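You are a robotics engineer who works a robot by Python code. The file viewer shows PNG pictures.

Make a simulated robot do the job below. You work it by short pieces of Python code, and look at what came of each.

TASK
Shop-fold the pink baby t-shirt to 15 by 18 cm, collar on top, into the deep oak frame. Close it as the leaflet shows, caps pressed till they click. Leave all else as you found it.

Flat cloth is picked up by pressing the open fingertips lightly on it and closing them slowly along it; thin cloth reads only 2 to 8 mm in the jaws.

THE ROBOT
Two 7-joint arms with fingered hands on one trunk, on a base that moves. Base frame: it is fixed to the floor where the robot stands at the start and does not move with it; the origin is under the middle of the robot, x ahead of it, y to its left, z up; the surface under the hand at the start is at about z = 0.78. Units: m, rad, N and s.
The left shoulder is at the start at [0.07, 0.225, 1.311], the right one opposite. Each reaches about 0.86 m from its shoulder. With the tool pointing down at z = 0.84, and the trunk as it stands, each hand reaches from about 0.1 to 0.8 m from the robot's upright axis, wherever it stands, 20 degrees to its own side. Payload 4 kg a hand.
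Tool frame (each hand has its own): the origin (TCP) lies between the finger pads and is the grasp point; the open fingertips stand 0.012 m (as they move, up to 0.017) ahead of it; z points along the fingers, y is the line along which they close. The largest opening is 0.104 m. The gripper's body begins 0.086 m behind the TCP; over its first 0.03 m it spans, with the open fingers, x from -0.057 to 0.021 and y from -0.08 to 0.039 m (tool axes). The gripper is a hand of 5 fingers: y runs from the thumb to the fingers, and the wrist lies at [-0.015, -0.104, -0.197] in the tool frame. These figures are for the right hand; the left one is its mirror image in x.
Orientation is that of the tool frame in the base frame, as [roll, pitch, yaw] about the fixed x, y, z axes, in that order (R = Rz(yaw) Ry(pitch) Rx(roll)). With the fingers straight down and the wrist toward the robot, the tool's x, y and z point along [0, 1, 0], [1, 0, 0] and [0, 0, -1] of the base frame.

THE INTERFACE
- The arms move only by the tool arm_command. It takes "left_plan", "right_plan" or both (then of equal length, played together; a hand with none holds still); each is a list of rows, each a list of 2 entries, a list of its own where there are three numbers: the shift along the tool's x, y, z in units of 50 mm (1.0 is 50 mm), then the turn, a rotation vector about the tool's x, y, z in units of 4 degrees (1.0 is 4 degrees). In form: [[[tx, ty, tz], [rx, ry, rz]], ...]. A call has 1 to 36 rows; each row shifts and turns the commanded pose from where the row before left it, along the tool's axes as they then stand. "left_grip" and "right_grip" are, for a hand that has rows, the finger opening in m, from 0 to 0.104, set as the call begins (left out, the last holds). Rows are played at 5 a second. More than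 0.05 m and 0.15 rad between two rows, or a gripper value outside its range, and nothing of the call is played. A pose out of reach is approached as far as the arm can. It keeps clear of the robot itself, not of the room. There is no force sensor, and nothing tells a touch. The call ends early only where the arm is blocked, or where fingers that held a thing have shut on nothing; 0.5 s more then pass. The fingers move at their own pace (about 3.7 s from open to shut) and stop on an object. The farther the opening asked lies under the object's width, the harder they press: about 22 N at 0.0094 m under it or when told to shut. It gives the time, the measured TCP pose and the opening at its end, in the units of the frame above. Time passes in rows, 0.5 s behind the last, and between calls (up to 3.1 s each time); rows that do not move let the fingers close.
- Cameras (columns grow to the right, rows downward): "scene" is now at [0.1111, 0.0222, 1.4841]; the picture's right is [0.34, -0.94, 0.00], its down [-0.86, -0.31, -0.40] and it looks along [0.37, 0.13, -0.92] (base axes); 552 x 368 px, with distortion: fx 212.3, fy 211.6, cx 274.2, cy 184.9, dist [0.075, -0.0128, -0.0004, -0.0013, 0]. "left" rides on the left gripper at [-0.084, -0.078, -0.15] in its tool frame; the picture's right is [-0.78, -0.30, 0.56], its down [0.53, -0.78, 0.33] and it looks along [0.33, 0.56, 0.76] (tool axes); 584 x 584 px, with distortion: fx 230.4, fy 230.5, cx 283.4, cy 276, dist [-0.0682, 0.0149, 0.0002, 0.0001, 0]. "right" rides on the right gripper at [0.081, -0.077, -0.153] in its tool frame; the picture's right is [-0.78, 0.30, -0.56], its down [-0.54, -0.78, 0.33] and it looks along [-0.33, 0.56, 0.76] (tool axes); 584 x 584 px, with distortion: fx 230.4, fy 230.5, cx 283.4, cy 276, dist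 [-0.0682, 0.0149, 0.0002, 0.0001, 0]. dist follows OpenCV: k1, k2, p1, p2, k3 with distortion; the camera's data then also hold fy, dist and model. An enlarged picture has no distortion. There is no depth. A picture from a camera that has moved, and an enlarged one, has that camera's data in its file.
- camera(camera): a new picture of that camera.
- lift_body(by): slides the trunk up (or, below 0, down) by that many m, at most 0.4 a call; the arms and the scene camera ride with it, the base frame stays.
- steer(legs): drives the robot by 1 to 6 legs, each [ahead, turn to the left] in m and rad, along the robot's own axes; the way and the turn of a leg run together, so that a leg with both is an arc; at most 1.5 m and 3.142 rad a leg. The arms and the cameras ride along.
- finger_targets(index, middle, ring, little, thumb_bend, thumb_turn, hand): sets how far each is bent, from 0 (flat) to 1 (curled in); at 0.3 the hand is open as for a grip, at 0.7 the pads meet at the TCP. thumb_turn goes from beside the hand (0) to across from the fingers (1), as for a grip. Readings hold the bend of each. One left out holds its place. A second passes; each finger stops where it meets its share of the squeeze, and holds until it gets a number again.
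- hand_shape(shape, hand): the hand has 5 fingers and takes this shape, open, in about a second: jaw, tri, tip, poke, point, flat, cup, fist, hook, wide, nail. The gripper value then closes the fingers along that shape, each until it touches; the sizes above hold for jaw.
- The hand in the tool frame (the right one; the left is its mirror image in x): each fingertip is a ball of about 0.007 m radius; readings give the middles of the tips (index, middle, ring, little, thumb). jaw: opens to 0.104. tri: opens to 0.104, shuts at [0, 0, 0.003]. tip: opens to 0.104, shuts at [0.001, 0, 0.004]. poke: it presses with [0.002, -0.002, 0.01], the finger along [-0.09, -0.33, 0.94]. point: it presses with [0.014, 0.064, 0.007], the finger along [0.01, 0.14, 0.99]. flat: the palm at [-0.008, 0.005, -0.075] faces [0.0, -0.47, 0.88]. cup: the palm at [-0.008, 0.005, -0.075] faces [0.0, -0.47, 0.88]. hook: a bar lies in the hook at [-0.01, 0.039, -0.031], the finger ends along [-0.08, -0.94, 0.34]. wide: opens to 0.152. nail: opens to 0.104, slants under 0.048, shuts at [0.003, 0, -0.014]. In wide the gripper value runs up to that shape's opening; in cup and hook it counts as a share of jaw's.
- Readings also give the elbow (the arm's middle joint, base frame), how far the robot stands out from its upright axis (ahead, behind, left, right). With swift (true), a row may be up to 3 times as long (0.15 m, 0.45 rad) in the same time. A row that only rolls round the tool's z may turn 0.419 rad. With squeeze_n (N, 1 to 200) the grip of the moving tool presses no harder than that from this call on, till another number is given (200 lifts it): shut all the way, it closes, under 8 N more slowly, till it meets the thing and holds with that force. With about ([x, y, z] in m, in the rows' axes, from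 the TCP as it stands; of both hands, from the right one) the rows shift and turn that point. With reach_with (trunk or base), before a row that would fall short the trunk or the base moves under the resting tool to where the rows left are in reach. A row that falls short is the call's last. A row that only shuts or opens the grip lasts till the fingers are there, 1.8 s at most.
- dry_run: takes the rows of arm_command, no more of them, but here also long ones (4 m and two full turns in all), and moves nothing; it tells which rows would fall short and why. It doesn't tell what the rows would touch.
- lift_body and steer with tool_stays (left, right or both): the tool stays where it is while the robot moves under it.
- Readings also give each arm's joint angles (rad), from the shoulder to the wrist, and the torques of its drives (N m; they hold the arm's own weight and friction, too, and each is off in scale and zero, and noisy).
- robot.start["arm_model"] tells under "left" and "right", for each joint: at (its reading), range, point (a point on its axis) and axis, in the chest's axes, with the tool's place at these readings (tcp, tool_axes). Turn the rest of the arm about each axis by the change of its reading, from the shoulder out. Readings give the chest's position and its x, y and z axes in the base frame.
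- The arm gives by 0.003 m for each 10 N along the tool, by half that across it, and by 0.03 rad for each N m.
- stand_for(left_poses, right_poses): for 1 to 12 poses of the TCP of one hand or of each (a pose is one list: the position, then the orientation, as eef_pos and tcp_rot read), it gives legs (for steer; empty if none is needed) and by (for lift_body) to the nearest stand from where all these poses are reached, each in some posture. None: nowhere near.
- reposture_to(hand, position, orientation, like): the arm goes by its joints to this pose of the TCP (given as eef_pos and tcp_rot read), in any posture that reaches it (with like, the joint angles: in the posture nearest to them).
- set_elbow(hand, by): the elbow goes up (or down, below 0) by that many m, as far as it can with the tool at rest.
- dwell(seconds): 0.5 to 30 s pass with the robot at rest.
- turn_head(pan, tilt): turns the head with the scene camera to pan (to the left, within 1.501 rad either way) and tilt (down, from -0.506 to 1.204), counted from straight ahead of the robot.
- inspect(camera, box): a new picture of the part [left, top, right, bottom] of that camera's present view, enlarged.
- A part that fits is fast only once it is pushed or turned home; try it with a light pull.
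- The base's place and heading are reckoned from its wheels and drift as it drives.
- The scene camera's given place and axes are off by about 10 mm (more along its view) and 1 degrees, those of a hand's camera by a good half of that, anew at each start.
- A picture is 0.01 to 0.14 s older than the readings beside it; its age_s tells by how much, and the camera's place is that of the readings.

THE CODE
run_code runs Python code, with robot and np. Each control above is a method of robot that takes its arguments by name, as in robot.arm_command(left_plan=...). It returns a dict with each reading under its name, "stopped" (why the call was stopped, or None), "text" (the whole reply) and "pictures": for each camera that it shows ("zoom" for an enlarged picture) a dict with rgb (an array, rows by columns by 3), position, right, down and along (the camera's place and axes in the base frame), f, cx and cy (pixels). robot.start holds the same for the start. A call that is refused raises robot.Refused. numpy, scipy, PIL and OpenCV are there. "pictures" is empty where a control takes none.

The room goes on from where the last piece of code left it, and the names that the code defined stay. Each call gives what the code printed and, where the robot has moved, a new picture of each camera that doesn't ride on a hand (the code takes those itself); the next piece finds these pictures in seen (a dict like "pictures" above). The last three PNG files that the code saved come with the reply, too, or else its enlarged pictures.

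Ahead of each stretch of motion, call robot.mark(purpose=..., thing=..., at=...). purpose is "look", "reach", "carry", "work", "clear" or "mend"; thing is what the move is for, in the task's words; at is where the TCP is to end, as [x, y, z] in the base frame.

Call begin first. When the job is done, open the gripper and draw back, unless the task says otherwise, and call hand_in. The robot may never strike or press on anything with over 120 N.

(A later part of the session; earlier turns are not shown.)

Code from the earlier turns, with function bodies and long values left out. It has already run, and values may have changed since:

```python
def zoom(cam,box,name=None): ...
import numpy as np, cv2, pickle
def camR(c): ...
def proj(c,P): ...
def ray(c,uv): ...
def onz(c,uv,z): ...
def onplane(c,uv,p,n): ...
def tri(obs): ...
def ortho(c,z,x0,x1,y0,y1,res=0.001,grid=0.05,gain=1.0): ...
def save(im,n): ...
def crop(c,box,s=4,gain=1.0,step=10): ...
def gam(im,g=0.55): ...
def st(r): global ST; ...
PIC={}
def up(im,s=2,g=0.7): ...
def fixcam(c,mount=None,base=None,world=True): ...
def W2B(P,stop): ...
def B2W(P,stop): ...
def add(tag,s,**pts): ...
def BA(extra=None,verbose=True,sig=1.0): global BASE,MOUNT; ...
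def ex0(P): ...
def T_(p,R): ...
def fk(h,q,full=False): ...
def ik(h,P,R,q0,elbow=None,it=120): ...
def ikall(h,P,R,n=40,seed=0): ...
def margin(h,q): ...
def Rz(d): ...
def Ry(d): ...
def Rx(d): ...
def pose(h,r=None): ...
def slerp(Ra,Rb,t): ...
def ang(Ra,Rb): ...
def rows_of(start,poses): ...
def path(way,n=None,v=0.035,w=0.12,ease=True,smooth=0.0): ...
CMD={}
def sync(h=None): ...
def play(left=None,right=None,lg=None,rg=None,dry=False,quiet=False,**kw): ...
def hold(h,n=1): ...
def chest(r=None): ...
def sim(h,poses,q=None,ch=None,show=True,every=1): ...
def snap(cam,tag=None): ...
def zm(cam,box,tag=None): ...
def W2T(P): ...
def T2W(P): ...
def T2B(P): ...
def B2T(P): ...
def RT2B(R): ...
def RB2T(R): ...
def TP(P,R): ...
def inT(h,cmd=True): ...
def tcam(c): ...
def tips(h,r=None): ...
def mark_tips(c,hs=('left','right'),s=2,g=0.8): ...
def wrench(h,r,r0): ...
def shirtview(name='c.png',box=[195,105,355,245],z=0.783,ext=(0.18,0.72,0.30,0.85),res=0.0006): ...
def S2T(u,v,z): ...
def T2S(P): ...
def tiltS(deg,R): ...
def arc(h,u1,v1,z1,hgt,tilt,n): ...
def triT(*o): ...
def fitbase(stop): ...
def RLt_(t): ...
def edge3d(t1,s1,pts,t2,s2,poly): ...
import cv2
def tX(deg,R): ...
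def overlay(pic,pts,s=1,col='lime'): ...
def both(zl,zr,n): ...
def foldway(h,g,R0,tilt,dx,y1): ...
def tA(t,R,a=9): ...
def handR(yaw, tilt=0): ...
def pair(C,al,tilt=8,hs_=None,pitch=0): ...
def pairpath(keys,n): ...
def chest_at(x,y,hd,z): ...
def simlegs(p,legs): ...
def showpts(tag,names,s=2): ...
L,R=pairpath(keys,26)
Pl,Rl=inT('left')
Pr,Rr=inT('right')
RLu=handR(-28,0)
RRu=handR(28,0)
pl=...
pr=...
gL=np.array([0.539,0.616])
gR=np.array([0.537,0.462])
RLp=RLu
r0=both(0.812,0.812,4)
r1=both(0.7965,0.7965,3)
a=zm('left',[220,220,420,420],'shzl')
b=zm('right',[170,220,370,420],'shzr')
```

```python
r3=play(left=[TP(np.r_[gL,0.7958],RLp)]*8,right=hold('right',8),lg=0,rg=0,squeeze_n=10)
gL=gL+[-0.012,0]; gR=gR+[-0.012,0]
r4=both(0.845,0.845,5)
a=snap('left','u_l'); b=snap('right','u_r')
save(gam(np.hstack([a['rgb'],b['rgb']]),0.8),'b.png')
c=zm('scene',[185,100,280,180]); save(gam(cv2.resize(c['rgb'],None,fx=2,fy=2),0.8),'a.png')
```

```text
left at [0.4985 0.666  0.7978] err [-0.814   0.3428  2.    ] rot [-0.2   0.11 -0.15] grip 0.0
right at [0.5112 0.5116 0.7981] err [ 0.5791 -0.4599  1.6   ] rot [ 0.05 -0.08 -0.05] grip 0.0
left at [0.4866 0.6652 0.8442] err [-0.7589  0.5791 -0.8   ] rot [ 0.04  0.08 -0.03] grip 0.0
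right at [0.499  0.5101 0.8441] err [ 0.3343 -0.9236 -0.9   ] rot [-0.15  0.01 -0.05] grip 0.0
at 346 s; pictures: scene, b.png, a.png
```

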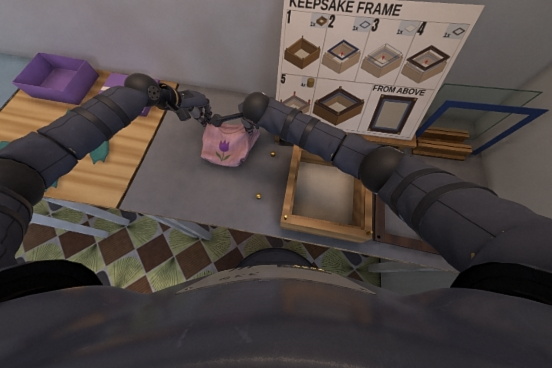

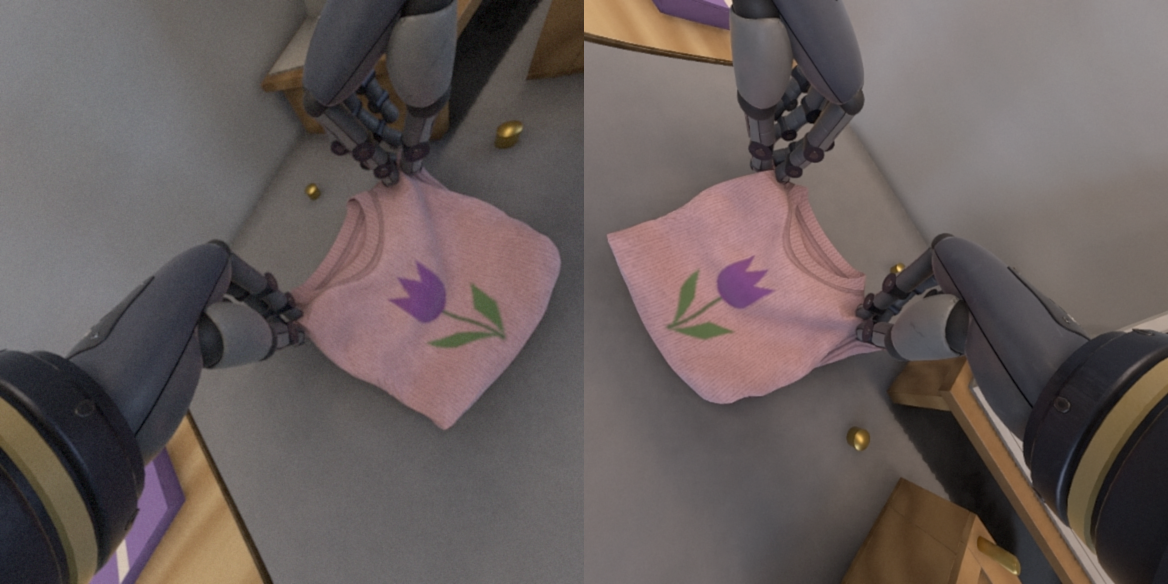

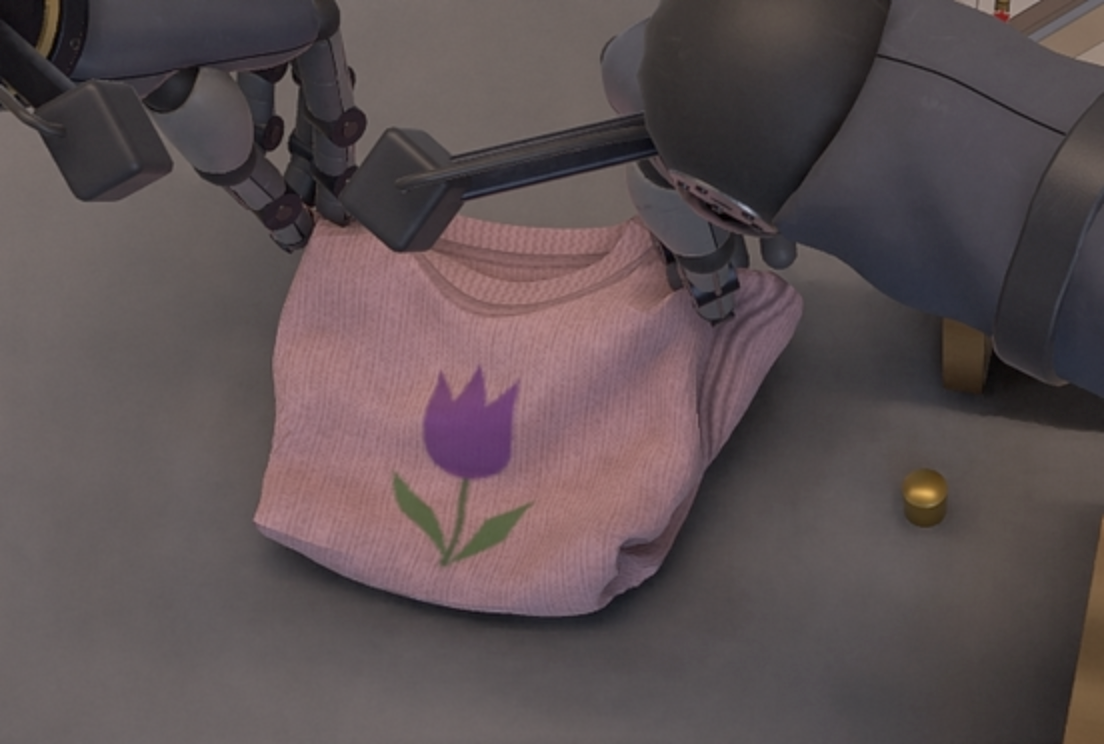

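```python
def pit(t,R): return Ry(-t)@R   # +t: fingers point toward +X
def unway(h,g,R0,tilt,x1,dy):
    way=[CMD[h]]
    for t,z in [(0.12,0.875),(0.32,0.895),(0.58,0.885),(0.82,0.85),(1.0,0.803)]:
        way.append(TP(np.array([g[0]+(x1-g[0])*t,g[1]+dy*t,z]),pit(tilt*t,R0)))
    return path(way,n=20)
UL=unway('left',gL,RLu,18,0.26,0.0); UR=unway('right',gR,RRu,18,0.258,0.002)
def simT(h,poses,q=None,ch=None,every=4):
    qs=sim(h,poses,q=q,ch=ch,show=False); cp,cR=ch or chest()
    for i,q in enumerate(qs):
        if i%every==0 or i==len(qs)-1:
            p,R,pts,_=fk(h,q,True); P=pts@cR.T+cp; e=np.linalg.norm(cR@p+cp-poses[i][0])
            print(h[0],i,'e%.3f'%e,q.round(2),'elb',B2T(P[3]).round(3),'wr',B2T(P[5]).round(3))
    return qs
_=simT('left',UL,every=6); _=simT('right',UR,every=4)
play(left=UL,right=UR,dry=True)
```

```text
l 0 e0.000 [ 0.76  0.76 -1.    1.35  1.21 -0.77 -0.28] elb [0.139 0.75  1.107] wr [0.436 0.678 1.046]
l 6 e0.000 [ 0.58  1.07 -0.95  1.82  1.04 -0.66 -0.  ] elb [0.052 0.802 1.143] wr [0.33  0.678 1.081]
l 12 e0.000 [ 0.11  1.28 -0.8   2.06  0.5  -0.35  0.42] elb [-0.031  0.819  1.176] wr [0.211 0.678 1.04 ]
l 18 e0.000 [-0.54  1.12 -0.36  2.01 -0.07 -0.14  0.65] elb [-0.112  0.785  1.141] wr [0.122 0.678 0.968]
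l 19 e0.000 [-0.55  1.11 -0.34  2.   -0.08 -0.13  0.64] elb [-0.116  0.783  1.139] wr [0.118 0.678 0.964]
r 0 e0.000 [ 0.81  0.03 -1.18  1.24  0.27 -1.12  0.84] elb [0.314 0.113 1.057] wr [0.434 0.4   1.046]
r 4 e0.000 [ 0.76  0.07 -1.23  1.53  0.15 -1.31  0.94] elb [0.305 0.097 1.045] wr [0.368 0.4   1.076]
r 8 e0.000 [ 0.67  0.08 -1.33  1.72 -0.03 -1.46  1.06] elb [0.283 0.094 1.025] wr [0.286 0.401 1.072]
r 12 e0.000 [ 0.57  0.06 -1.48  1.77 -0.24 -1.53  1.16] elb [0.253 0.096 1.003] wr [0.209 0.401 1.04 ]
r 16 e0.000 [ 0.47  0.02 -1.63  1.71 -0.44 -1.55  1.28] elb [0.219 0.1   0.984] wr [0.143 0.402 0.99 ]
r 19 e0.000 [ 0.42  0.01 -1.69  1.65 -0.52 -1.54  1.34] elb [0.202 0.104 0.977] wr [0.116 0.402 0.964]
every row is in reach
left fingertips at the last pose, as now bent (base frame): [[0.227, 0.632, 0.799], [0.233, 0.649, 0.8], [0.231, 0.668, 0.806], [0.233, 0.68, 0.82], [0.216, 0.644, 0.796]]
right fingertips at the last pose, as now bent (base frame): [[0.232, 0.497, 0.798], [0.243, 0.484, 0.8], [0.247, 0.466, 0.806], [0.252, 0.454, 0.82], [0.225, 0.484, 0.795]]
at 346 s; pictures: scene
```

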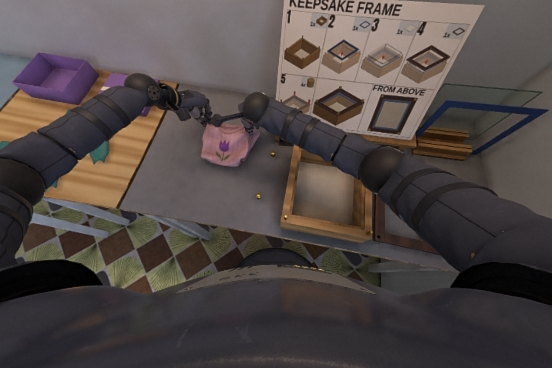

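```python
r=play(left=UL,right=UR)
a=snap('left','u_l'); b=snap('right','u_r')
save(gam(np.hstack([a['rgb'],b['rgb']]),0.8),'b.png')
shirtview(box=[160,95,300,235],z=0.79,ext=(0.18,0.62,0.36,0.72),res=0.0005)
```

```text
left at [0.2208 0.6426 0.8027] err [-0.5564  1.037  -0.3   ] rot [ 0.14  0.3  -0.01] grip 0.0
right at [0.2323 0.4894 0.8023] err [-0.1905 -0.5581 -0.7   ] rot [-0.13  0.17 -0.17] grip 0.0
at 351 s; pictures: scene, b.png, c.png
```

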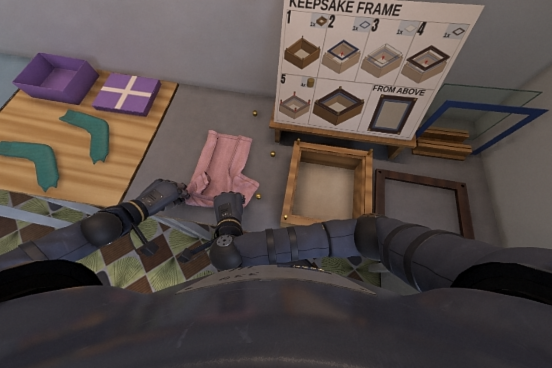

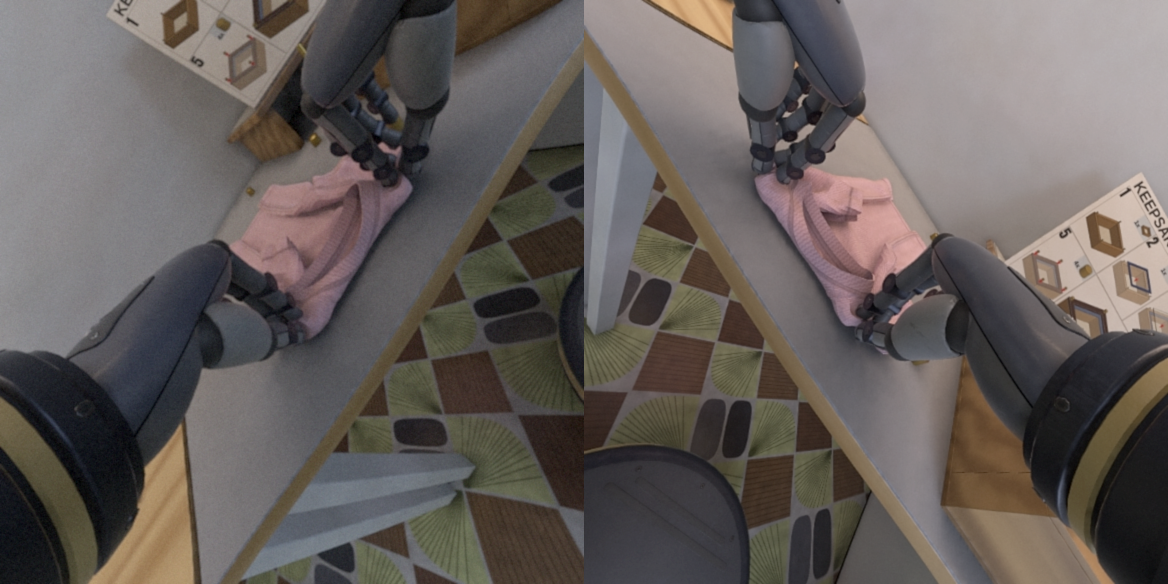

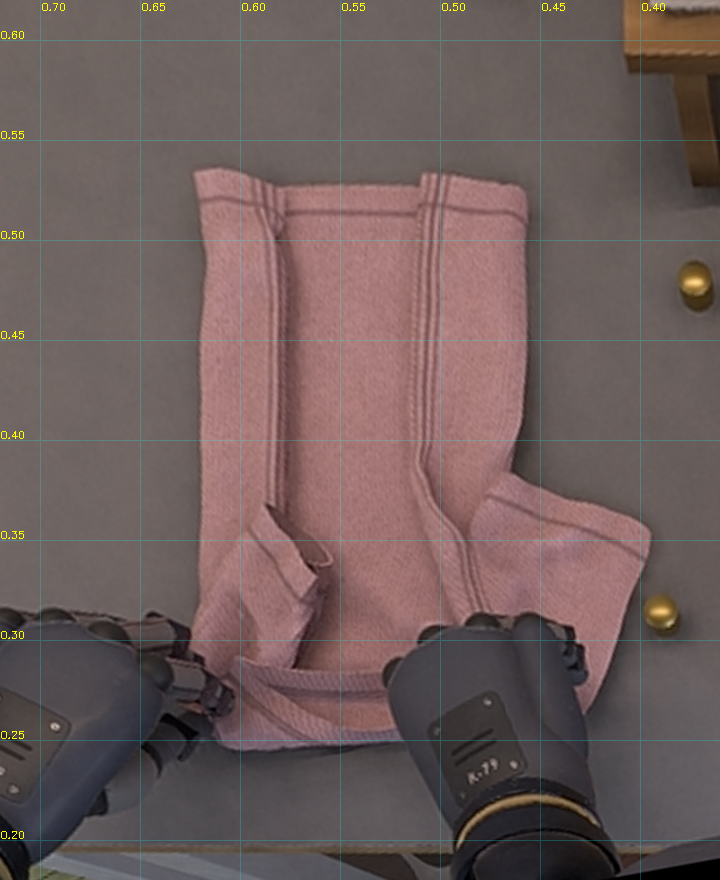

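```python
Pl,Rl=inT('left'); Pr,Rr=inT('right')
robot.mark(purpose='mend',thing='brush the collar of the t-shirt flat',at=list(T2B(np.array([0.21,0.47,0.803]))))
r=play(left=path([CMD['left'],TP(Pl+[0.002,0,0.010],pit(4,RLu))],n=9),right=path([CMD['right'],TP(Pr+[0.002,0.002,0.010],pit(4,RRu))],n=9),lg=0.06,rg=0.06)
a=snap('left','u_l'); b=snap('right','u_r')
save(gam(np.hstack([a['rgb'],b['rgb']]),0.8),'b.png')
shirtview(box=[160,135,290,235],z=0.79,ext=(0.18,0.45,0.36,0.72),res=0.0004)
for h in ['left','right']: print(h,np.round([B2T(t) for t in tips(h)],4))
```

```text
left at [0.2219 0.6421 0.8118] err [-1.4489  0.3643 -1.2   ] rot [-0.1   0.17  0.2 ] grip 0.0606
right at [0.2347 0.4918 0.8122] err [ 0.3897 -0.3234 -0.8   ] rot [-0.21 -0.13 -0.11] grip 0.0594
left [[0.2909 0.5942 0.8098]
 [0.2985 0.6085 0.8103]
 [0.3071 0.6236 0.8145]
 [0.3141 0.6362 0.8272]
 [0.227  0.6335 0.8075]]
right [[0.2904 0.4878 0.81  ]
 [0.2979 0.4732 0.811 ]
 [0.3066 0.4587 0.8152]
 [0.3148 0.4465 0.8282]
 [0.2274 0.4478 0.8073]]
at 353 s; pictures: scene, b.png, c.png
```

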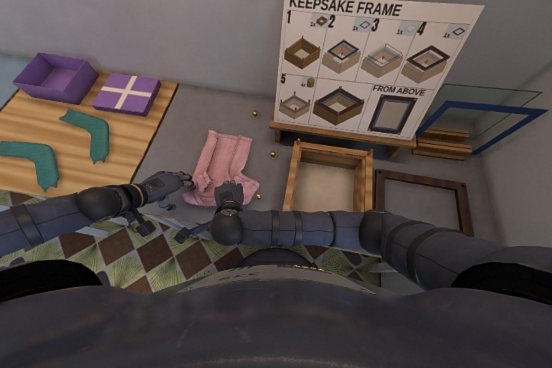

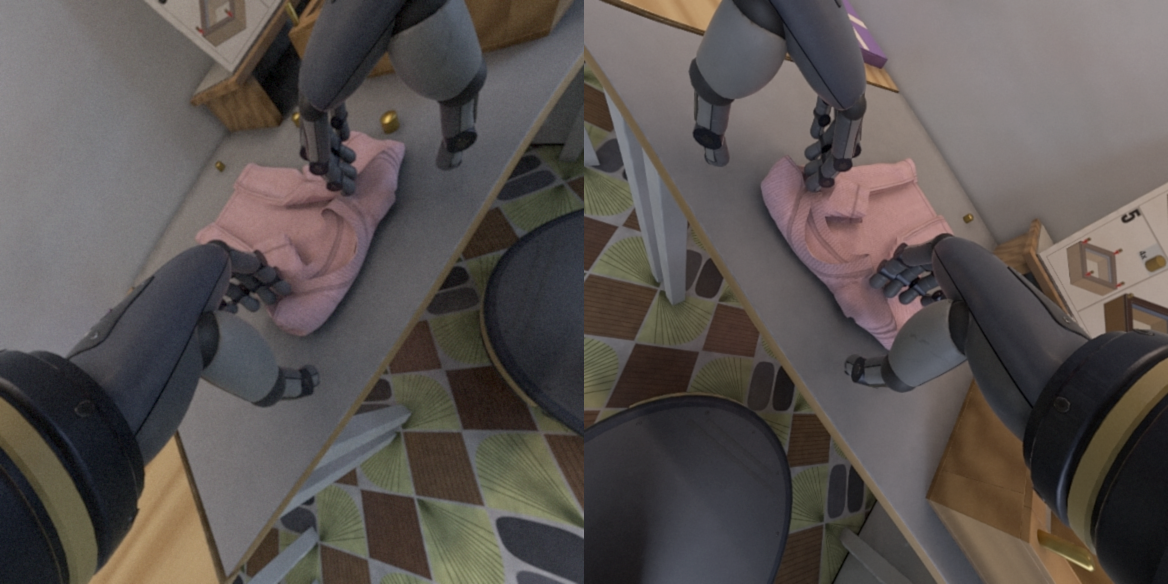

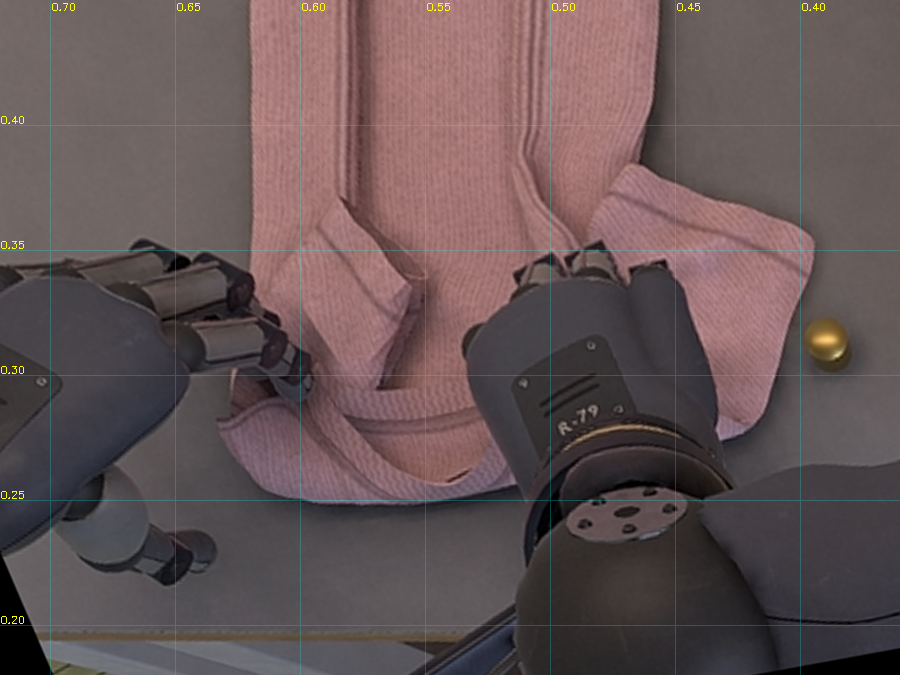

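```python
RLv=handR(-33,0); RRv=handR(33,0)
def sweep(h,y,R):
    return path([CMD[h],TP(np.array([0.282,y,0.815]),R),TP(np.array([0.284,y,0.802]),R),TP(np.array([0.25,y,0.801]),R),TP(np.array([0.21,y,0.799]),R),TP(np.array([0.178,y,0.797]),R),TP(np.array([0.172,y,0.825]),R)],n=16)
SL=sweep('left',0.617,RLv); SR=sweep('right',0.471,RRv)
_=simT('right',SR,every=5)
play(left=SL,right=SR,dry=True)
```

```text
r 0 e0.000 [ 0.45  0.03 -1.52  1.73 -0.21 -1.49  1.23] elb [0.216 0.097 0.983] wr [0.168 0.403 1.005]
r 5 e0.000 [ 0.47  0.05 -1.51  1.7  -0.12 -1.4   1.17] elb [0.222 0.094 0.985] wr [0.184 0.402 0.999]
r 10 e0.000 [ 0.37  0.01 -1.6   1.74 -0.23 -1.49  1.24] elb [0.191 0.1   0.973] wr [0.119 0.402 0.996]
r 15 e0.000 [ 0.35 -0.02 -1.62  1.82 -0.26 -1.6   1.23] elb [0.181 0.108 0.97 ] wr [0.093 0.402 1.022]
every row is in reach
left fingertips at the last pose, as now bent (base frame): [[0.162, 0.613, 0.821], [0.17, 0.628, 0.821], [0.179, 0.642, 0.824], [0.187, 0.655, 0.836], [0.099, 0.653, 0.822]]
right fingertips at the last pose, as now bent (base frame): [[0.171, 0.516, 0.82], [0.182, 0.503, 0.82], [0.192, 0.491, 0.824], [0.204, 0.48, 0.836], [0.116, 0.466, 0.821]]
at 353 s; pictures: scene
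```

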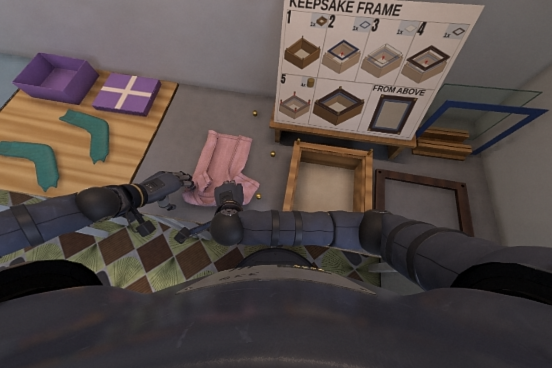

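```python
r=play(left=SL[:9],right=SR[:9]); print(inT('left')[0])
a=snap('left','u_l'); b=snap('right','u_r')
save(gam(np.hstack([a['rgb'],b['rgb']]),0.8),'b.png')
shirtview(box=[160,95,300,235],z=0.79,ext=(0.18,0.62,0.36,0.72),res=0.0005)
```

```text
left at [0.1844 0.6403 0.7997] err [-1.4445  0.8116 -0.0221] rot [-0.2  -0.13  0.15] grip 0.0608
right at [0.198  0.4939 0.7997] err [-0.453  -0.1339 -0.0221] rot [-0.16 -0.08 -0.18] grip 0.0594
[0.2244 0.617  0.7997]
at 355 s; pictures: scene, b.png, c.png
```

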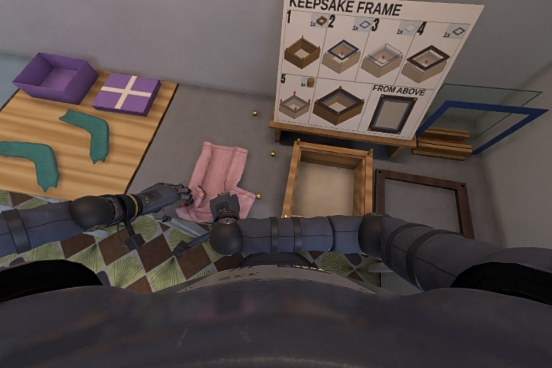

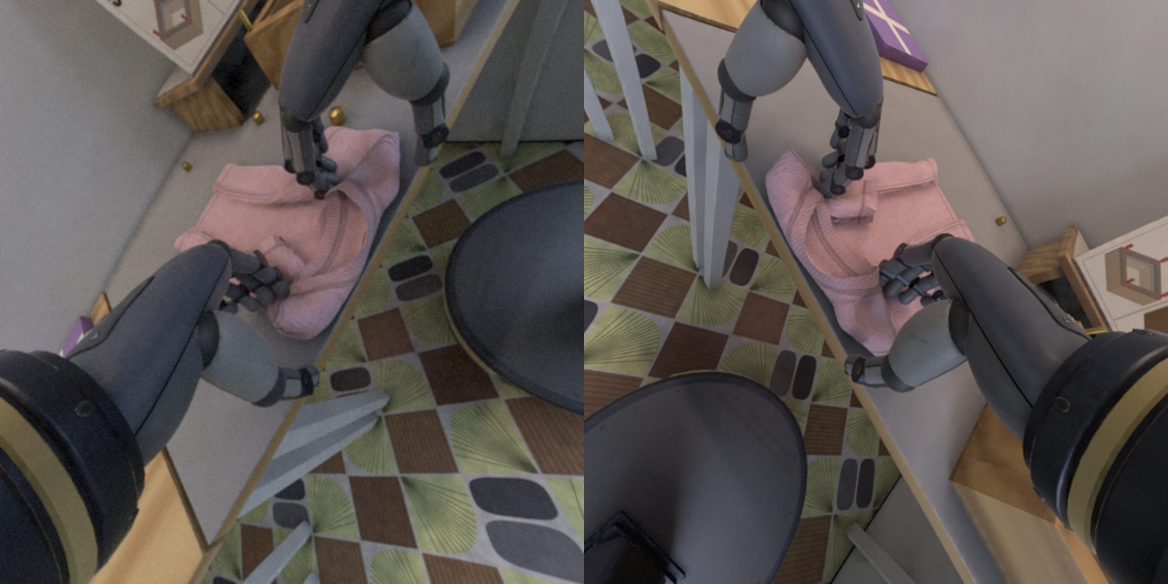

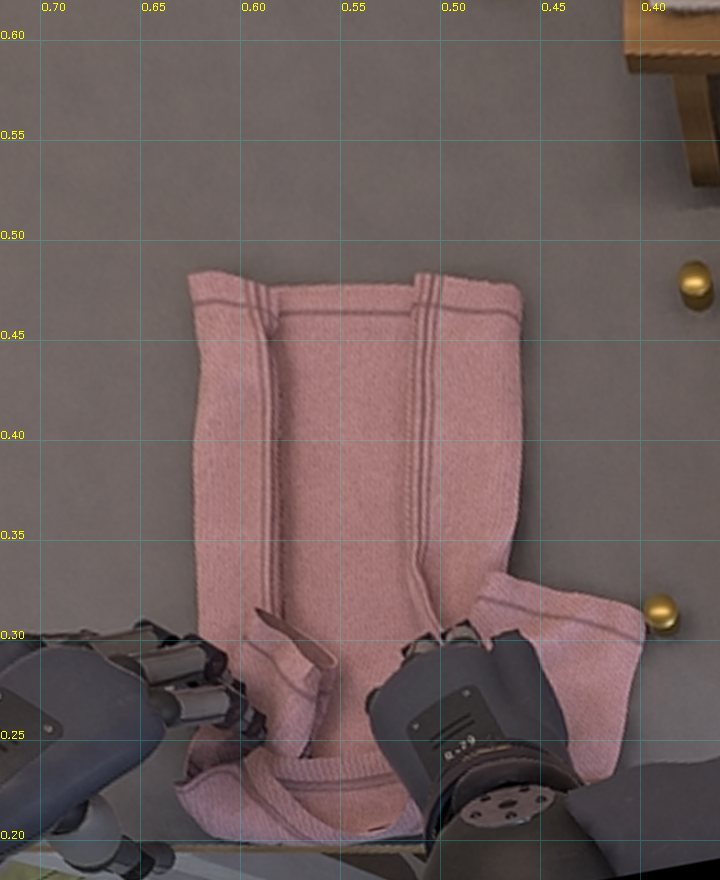

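```python
Pl,Rl=inT('left'); Pr,Rr=inT('right')
r=play(left=path([CMD['left'],TP(np.array([0.180,Pl[1],0.7992]),Rl)],n=5),right=path([CMD['right'],TP(np.array([0.180,Pr[1],0.7992]),Rr)],n=5))
a=snap('left','u_l'); b=snap('right','u_r')
save(gam(np.hstack([a['rgb'],b['rgb']]),0.8),'b.png')
```

```text
left at [0.1407 0.6364 0.7989] err [-0.8689  0.7495 -0.3   ] rot [-0.2  -0.13  0.15] grip 0.0608
right at [0.154  0.4897 0.7984] err [-0.1774 -0.4959 -0.8   ] rot [-0.16 -0.08 -0.18] grip 0.0596
at 358 s; pictures: scene, b.png
```

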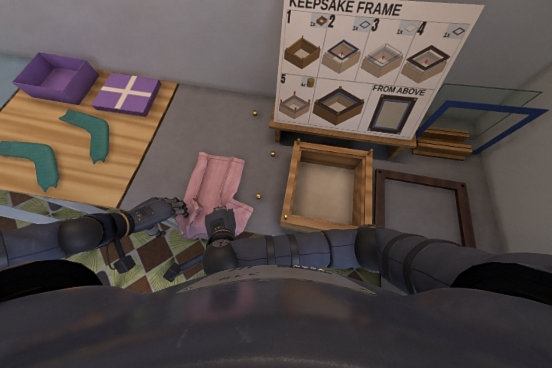

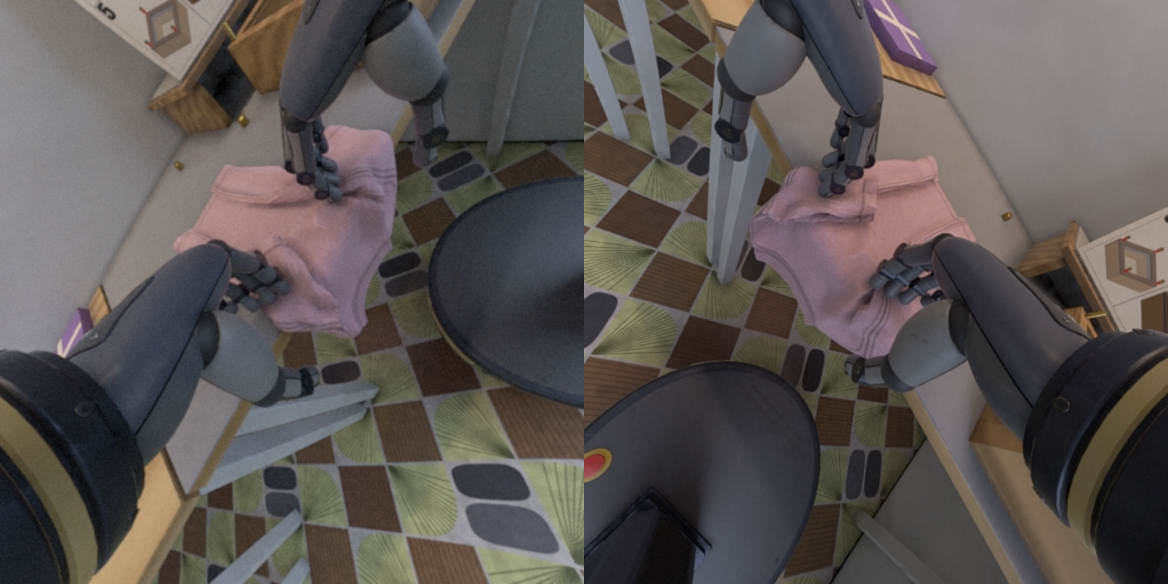

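```python
robot.mark(purpose='mend',thing='slide the t-shirt back onto the table',at=list(T2B(np.array([0.298,0.471,0.798]))))
r=play(left=path([CMD['left'],TP(np.array([0.185,Pl[1],0.7975]),Rl),TP(np.array([0.298,Pl[1],0.7975]),Rl)],n=11),right=path([CMD['right'],TP(np.array([0.185,Pr[1],0.7968]),Rr),TP(np.array([0.298,Pr[1],0.7968]),Rr)],n=11))
a=snap('left','u_l'); b=snap('right','u_r')
save(gam(np.hstack([a['rgb'],b['rgb']]),0.8),'b.png')
shirtview(box=[160,95,300,235],z=0.79,ext=(0.18,0.62,0.36,0.72),res=0.0005)
```

```text
left at [0.258  0.6457 0.7977] err [-1.1281 -0.1409  0.2   ] rot [-0.25 -0.23  0.04] grip 0.0606
right at [0.2717 0.4998 0.7963] err [-0.0365 -0.5863 -0.5   ] rot [-0.25 -0.15 -0.18] grip 0.0592
at 361 s; pictures: scene, b.png, c.png
```

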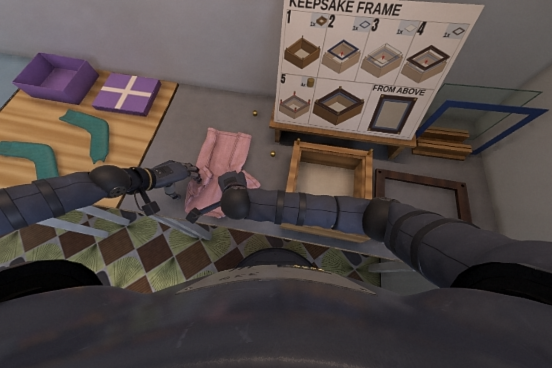

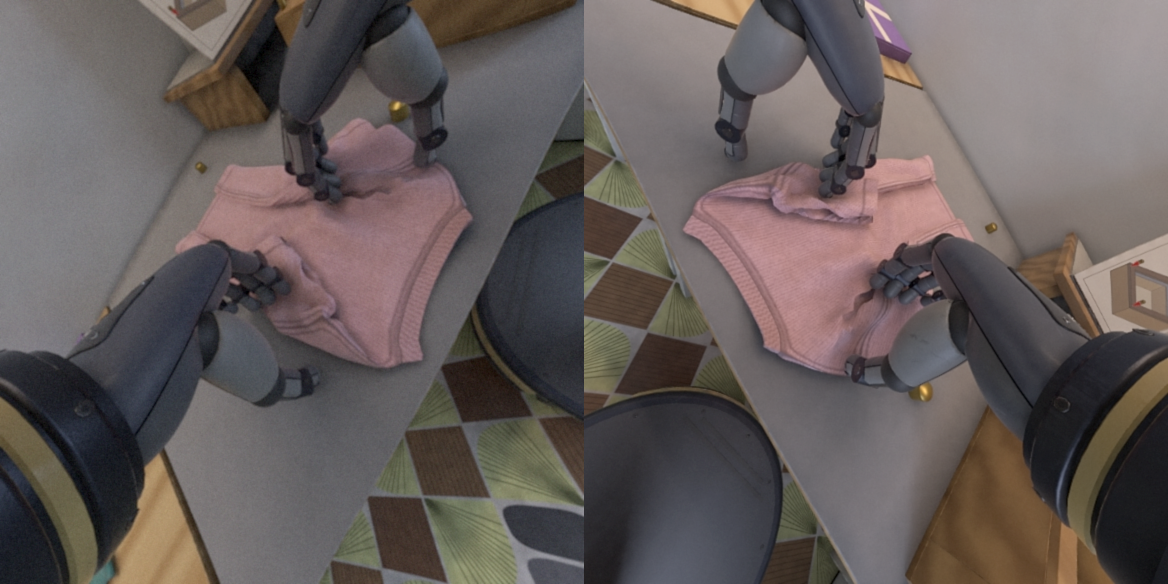

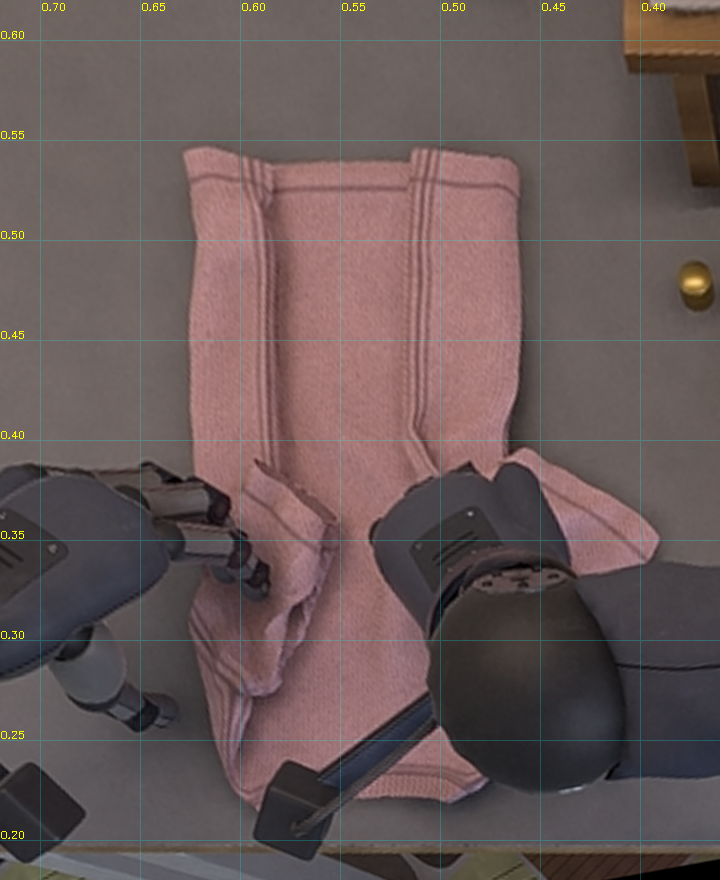

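```python
robot.mark(purpose='mend',thing='cuffs of the t-shirt',at=list(T2B(np.array([0.365,0.425,0.85]))))
Pl,Rl=inT('left'); Pr,Rr=inT('right')
pl=path([CMD['left'],TP(Pl+[0,0,0.03],Rl),TP(np.array([0.35,0.63,0.86]),handR(-55,0))],n=9)
pr=path([CMD['right'],TP(Pr+[0,0,0.03],Rr),TP(np.array([0.365,0.425,0.86]),handR(10,0))],n=9)
r=play(left=pl,right=pr,lg=0.026,rg=0.026)
a=snap('left','c_l'); b=snap('right','c_r')
save(gam(np.hstack([a['rgb'],b['rgb']]),0.8),'b.png')
PIC['c_s']=shirtview(box=[160,95,300,235],z=0.79,ext=(0.18,0.60,0.35,0.70),res=0.0004)
```

```text
left at [0.3091 0.6634 0.8592] err [-0.7111  0.117  -0.8   ] rot [ 0.05 -0.11 -0.13] grip 0.0252
right at [0.3419 0.4599 0.8593] err [-0.5588 -0.4443 -0.7   ] rot [-0.27  0.14  0.07] grip 0.0256
at 363 s; pictures: scene, b.png, c.png
```

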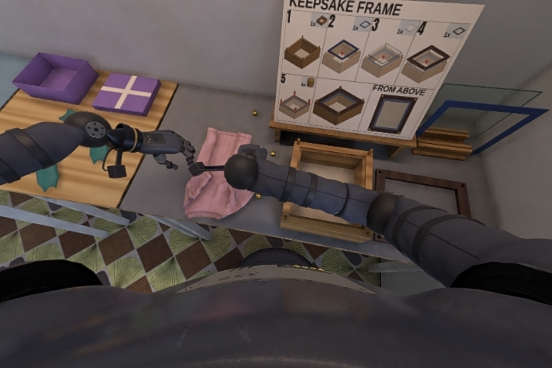

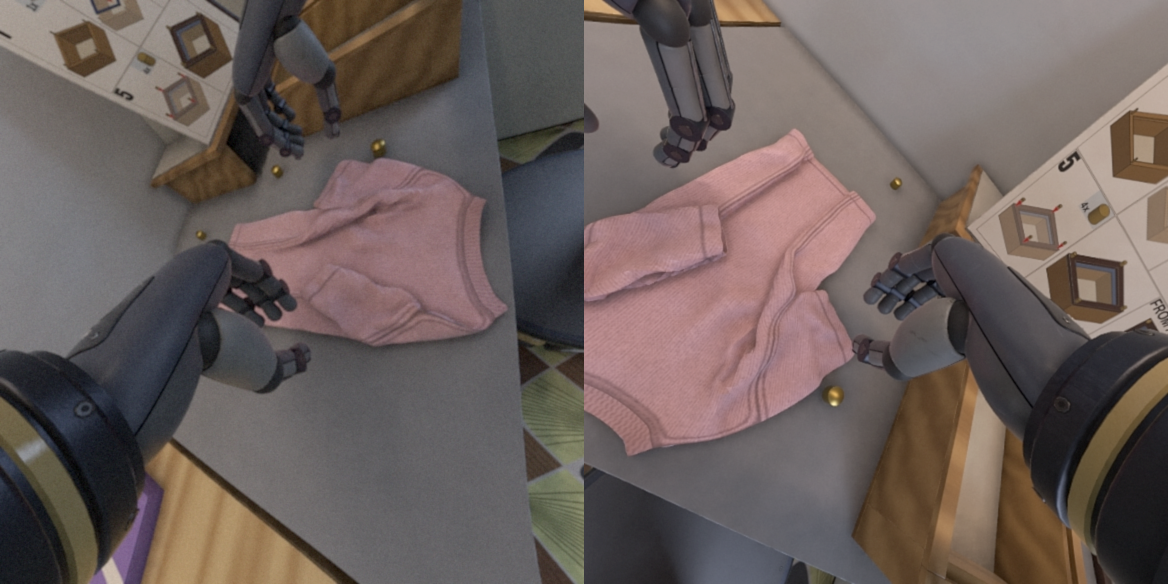

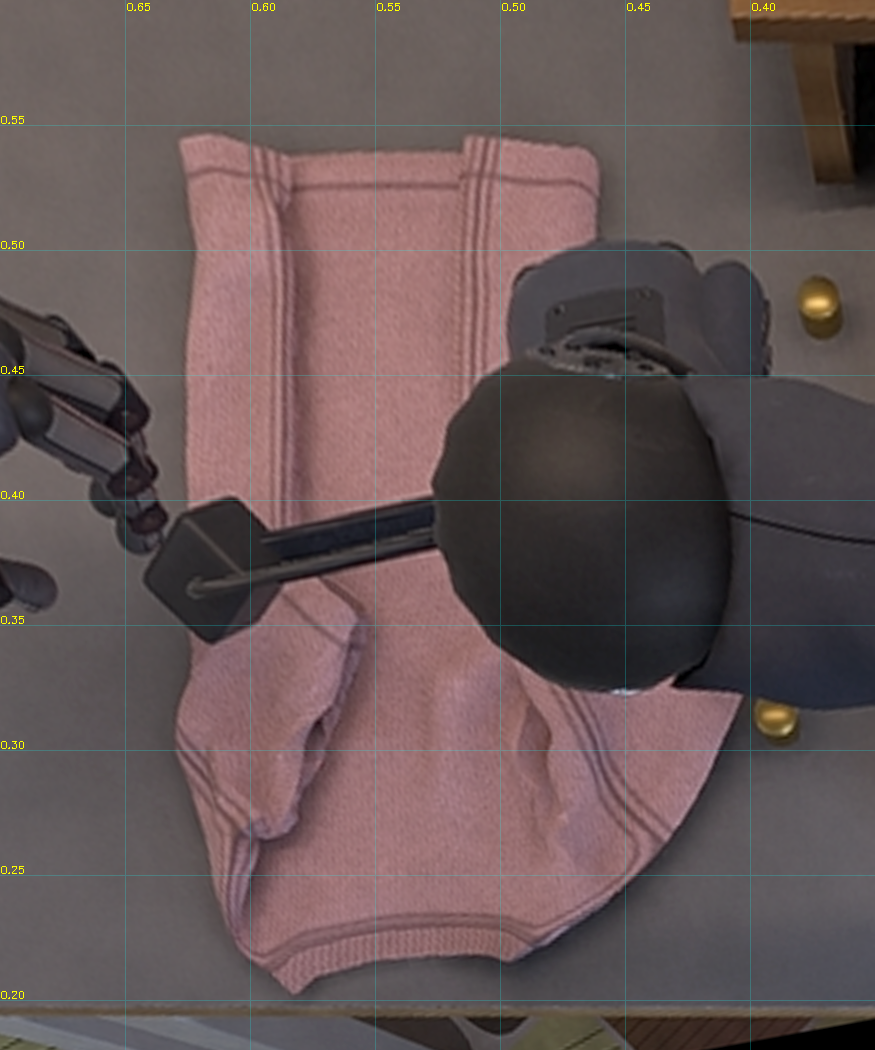

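```python
a=zm('left',[280,140,520,380],'c_lz'); b=zm('right',[0,180,300,480],'c_rz')
save(gam(np.hstack([ortho(tcam(a),0.798,0.20,0.44,0.50,0.66,res=0.0003),ortho(tcam(b),0.786,0.20,0.44,0.36,0.56,res=0.0003)]),0.8),'a.png')
save(gam(np.hstack([a['rgb'],b['rgb']]),0.8),'b.png')
```

```text
at 363 s; pictures: a.png, b.png
```

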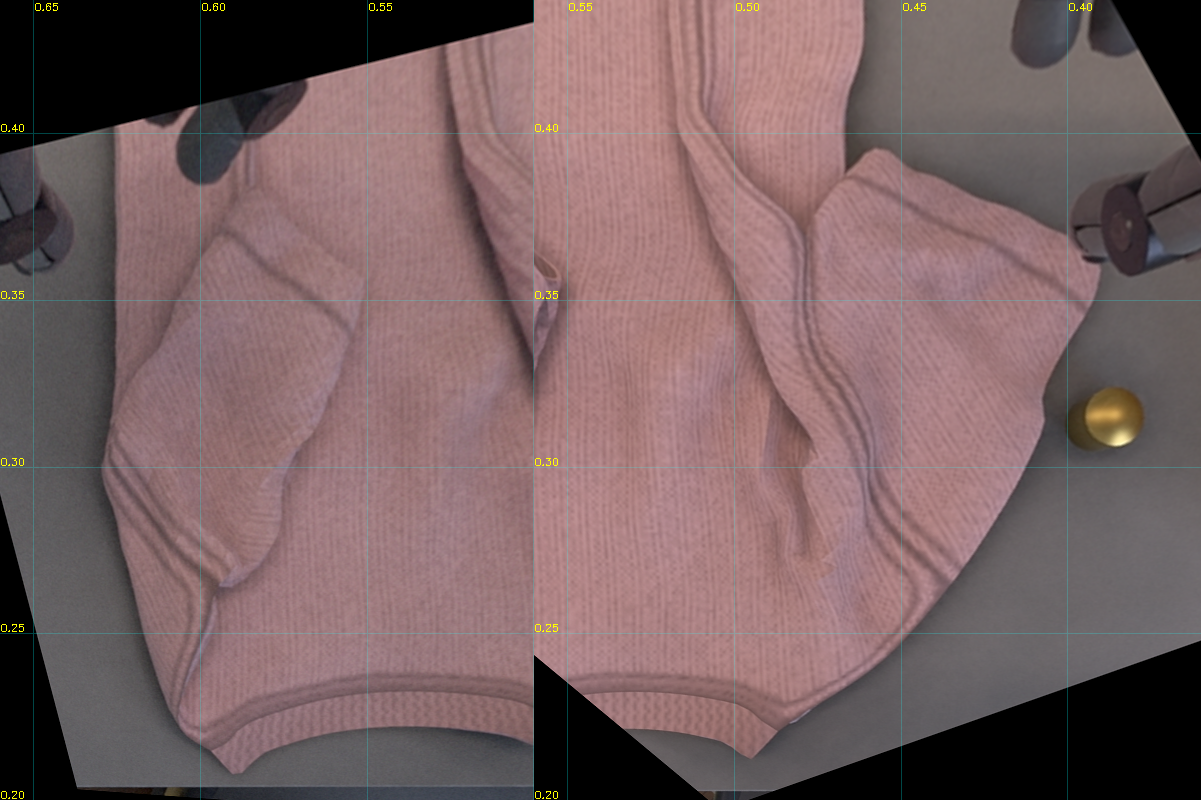

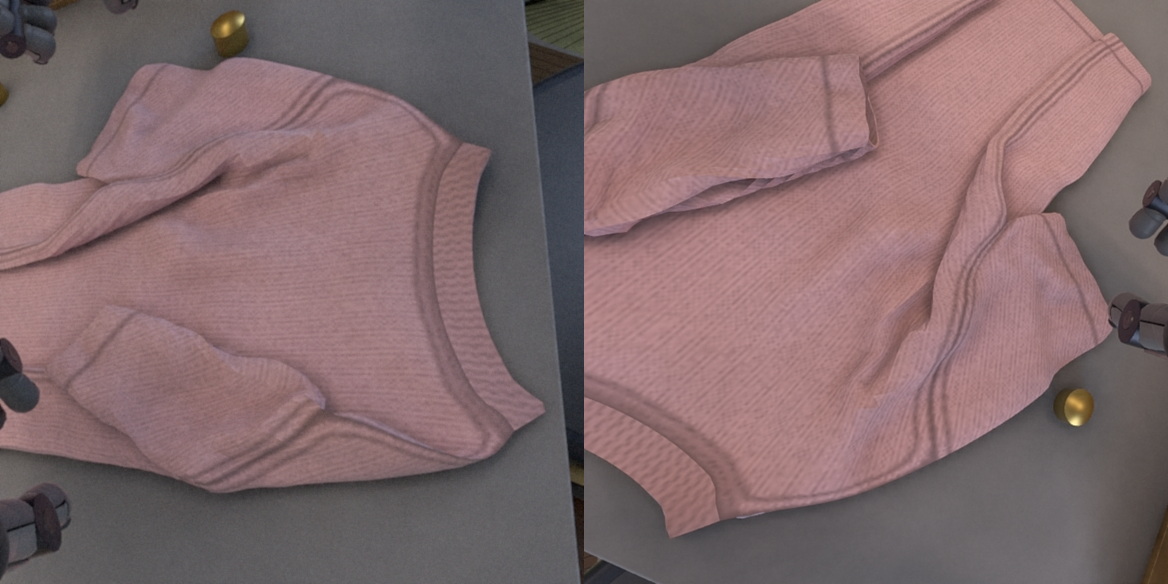

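```python
gL=np.array([0.349,0.585]); gR=np.array([0.351,0.416]); RLp=handR(-45,0); RRp=handR(75,0)
pl=path([CMD['left'],TP(np.r_[gL,0.835],RLp),TP(np.r_[gL,0.812],RLp)],n=13); pr=path([CMD['right'],TP(np.r_[gR,0.83],RRp),TP(np.r_[gR,0.803],RRp)],n=13)
pr=path([CMD['right'],TP(np.r_[gR,0.825],RRp)],n=12)+[TP(np.r_[gR,0.812],RRp),TP(np.r_[gR,0.803],RRp)]; pl=pl+[pl[-1]]
_=simT('right',pr,every=13)
r0=play(left=pl,right=pr)
r1=both(0.8005,0.7935,3)
for h in ['left','right']: print(h,wrench(h,r1,r0).round(1),inT(h,False)[0].round(4),np.round([B2T(t)[2] for t in tips(h)],4))
a=zm('left',[220,220,420,420],'shzl'); b=zm('right',[170,220,370,420],'shzr')
save(gam(np.hstack([a['rgb'],b['rgb']]),0.8),'a.png')
```

```text
r 0 e0.000 [ 0.54  0.09 -1.29  1.77 -0.06 -1.62  1.24] elb [0.251 0.082 1.   ] wr [0.266 0.387 1.056]
r 13 e0.000 [ 0.78  0.36 -1.52  1.68  0.62 -0.81  0.31] elb [0.313 0.007 1.056] wr [0.338 0.311 1.   ]
left at [0.3121 0.6182 0.8112] err [-0.601  -0.1648 -0.8   ] rot [-0.07  0.09 -0.16] grip 0.0252
right at [0.3289 0.4498 0.8021] err [-0.3883 -0.3689 -0.9   ] rot [-0.18  0.15  0.04] grip 0.0256
left at [0.3119 0.6189 0.8005] err [-0.801   0.5352 -0.    ] rot [-0.16  0.17 -0.16] grip 0.0252
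right at [0.3295 0.4501 0.7932] err [ 0.2117 -0.0689 -0.3   ] rot [-0.07  0.13  0.04] grip 0.0256
left [-1.4  1.   2.4] [0.3482 0.5856 0.8005] [0.7965 0.7963 0.8    0.8125 0.7974]
right [ 0.1 -0.5  2.1] [0.3512 0.4159 0.7932] [0.7893 0.789  0.7932 0.8042 0.791 ]
at 368 s; pictures: scene, a.png
```

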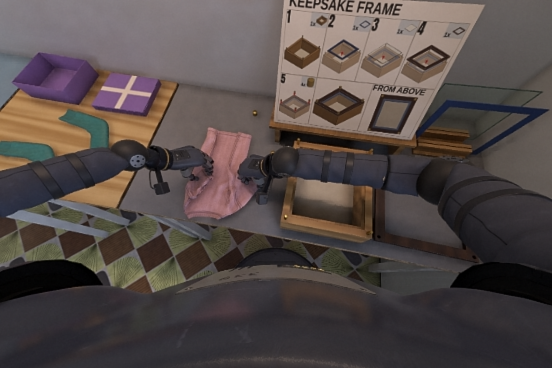

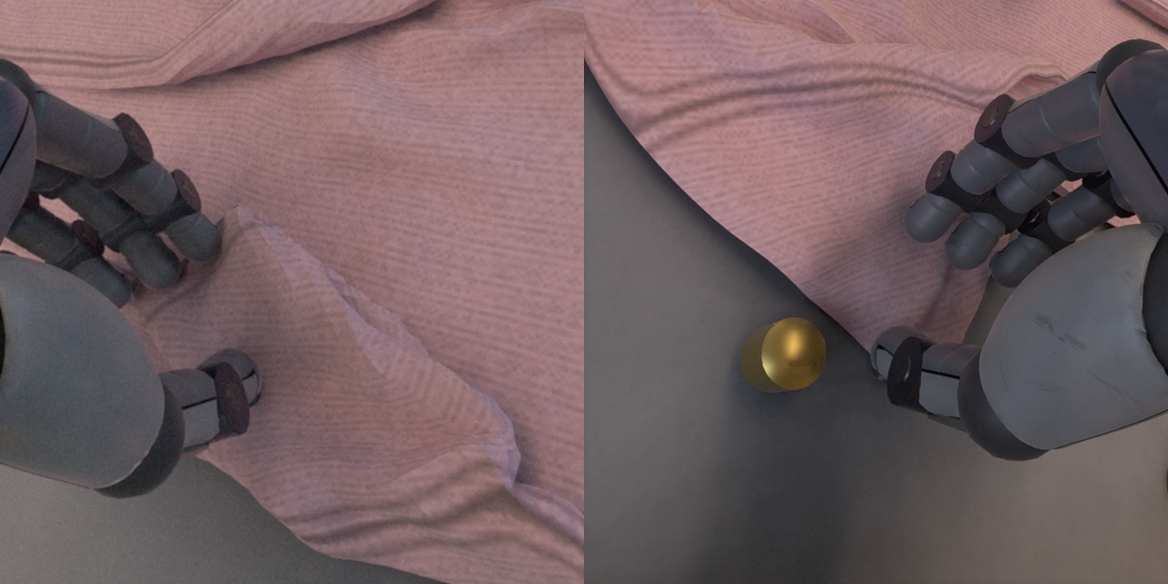

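```python
RRp=handR(75,2)
r3=play(left=[TP(np.r_[gL,0.7995],RLp)]*7,right=[TP(np.r_[gR,0.7925],RRp)]*7,lg=0,rg=0,squeeze_n=10)
robot.mark(purpose='mend',thing='lay the left sleeve across the back',at=list(T2B(np.array([0.327,0.53,0.805]))))
pl=path([CMD['left'],TP(np.array([0.345,0.585,0.83]),RLp),TP(np.array([0.325,0.57,0.85]),handR(-58,0))],n=7)
pr=path([CMD['right'],TP(np.r_[gR,0.805],RRp)],n=3); pr=pr+[pr[-1]]*4
r=play(left=pl,right=pr)
a=snap('left','c_l'); b=snap('right','c_r')
save(gam(np.hstack([a['rgb'],b['rgb']]),0.8),'b.png')
PIC['c_s']=shirtview(box=[160,95,300,235],z=0.79,ext=(0.18,0.60,0.35,0.70),res=0.0005)
```

```text
left at [0.3119 0.6182 0.7994] err [-0.801  -0.1648 -0.1   ] rot [-0.07  0.09 -0.16] grip 0.0
right at [0.329  0.4501 0.7938] err [-0.2883 -0.0689  1.3   ] rot [-0.09 -0.1   0.16] grip 0.0
left at [0.2892 0.6019 0.8492] err [-0.8861  0.5518 -0.8   ] rot [ 0.07  0.05 -0.06] grip 0.0
right at [0.329  0.4493 0.8037] err [-0.2883 -0.8689 -1.3   ] rot [-0.19  0.03  0.04] grip 0.0
at 373 s; pictures: scene, b.png, c.png
```

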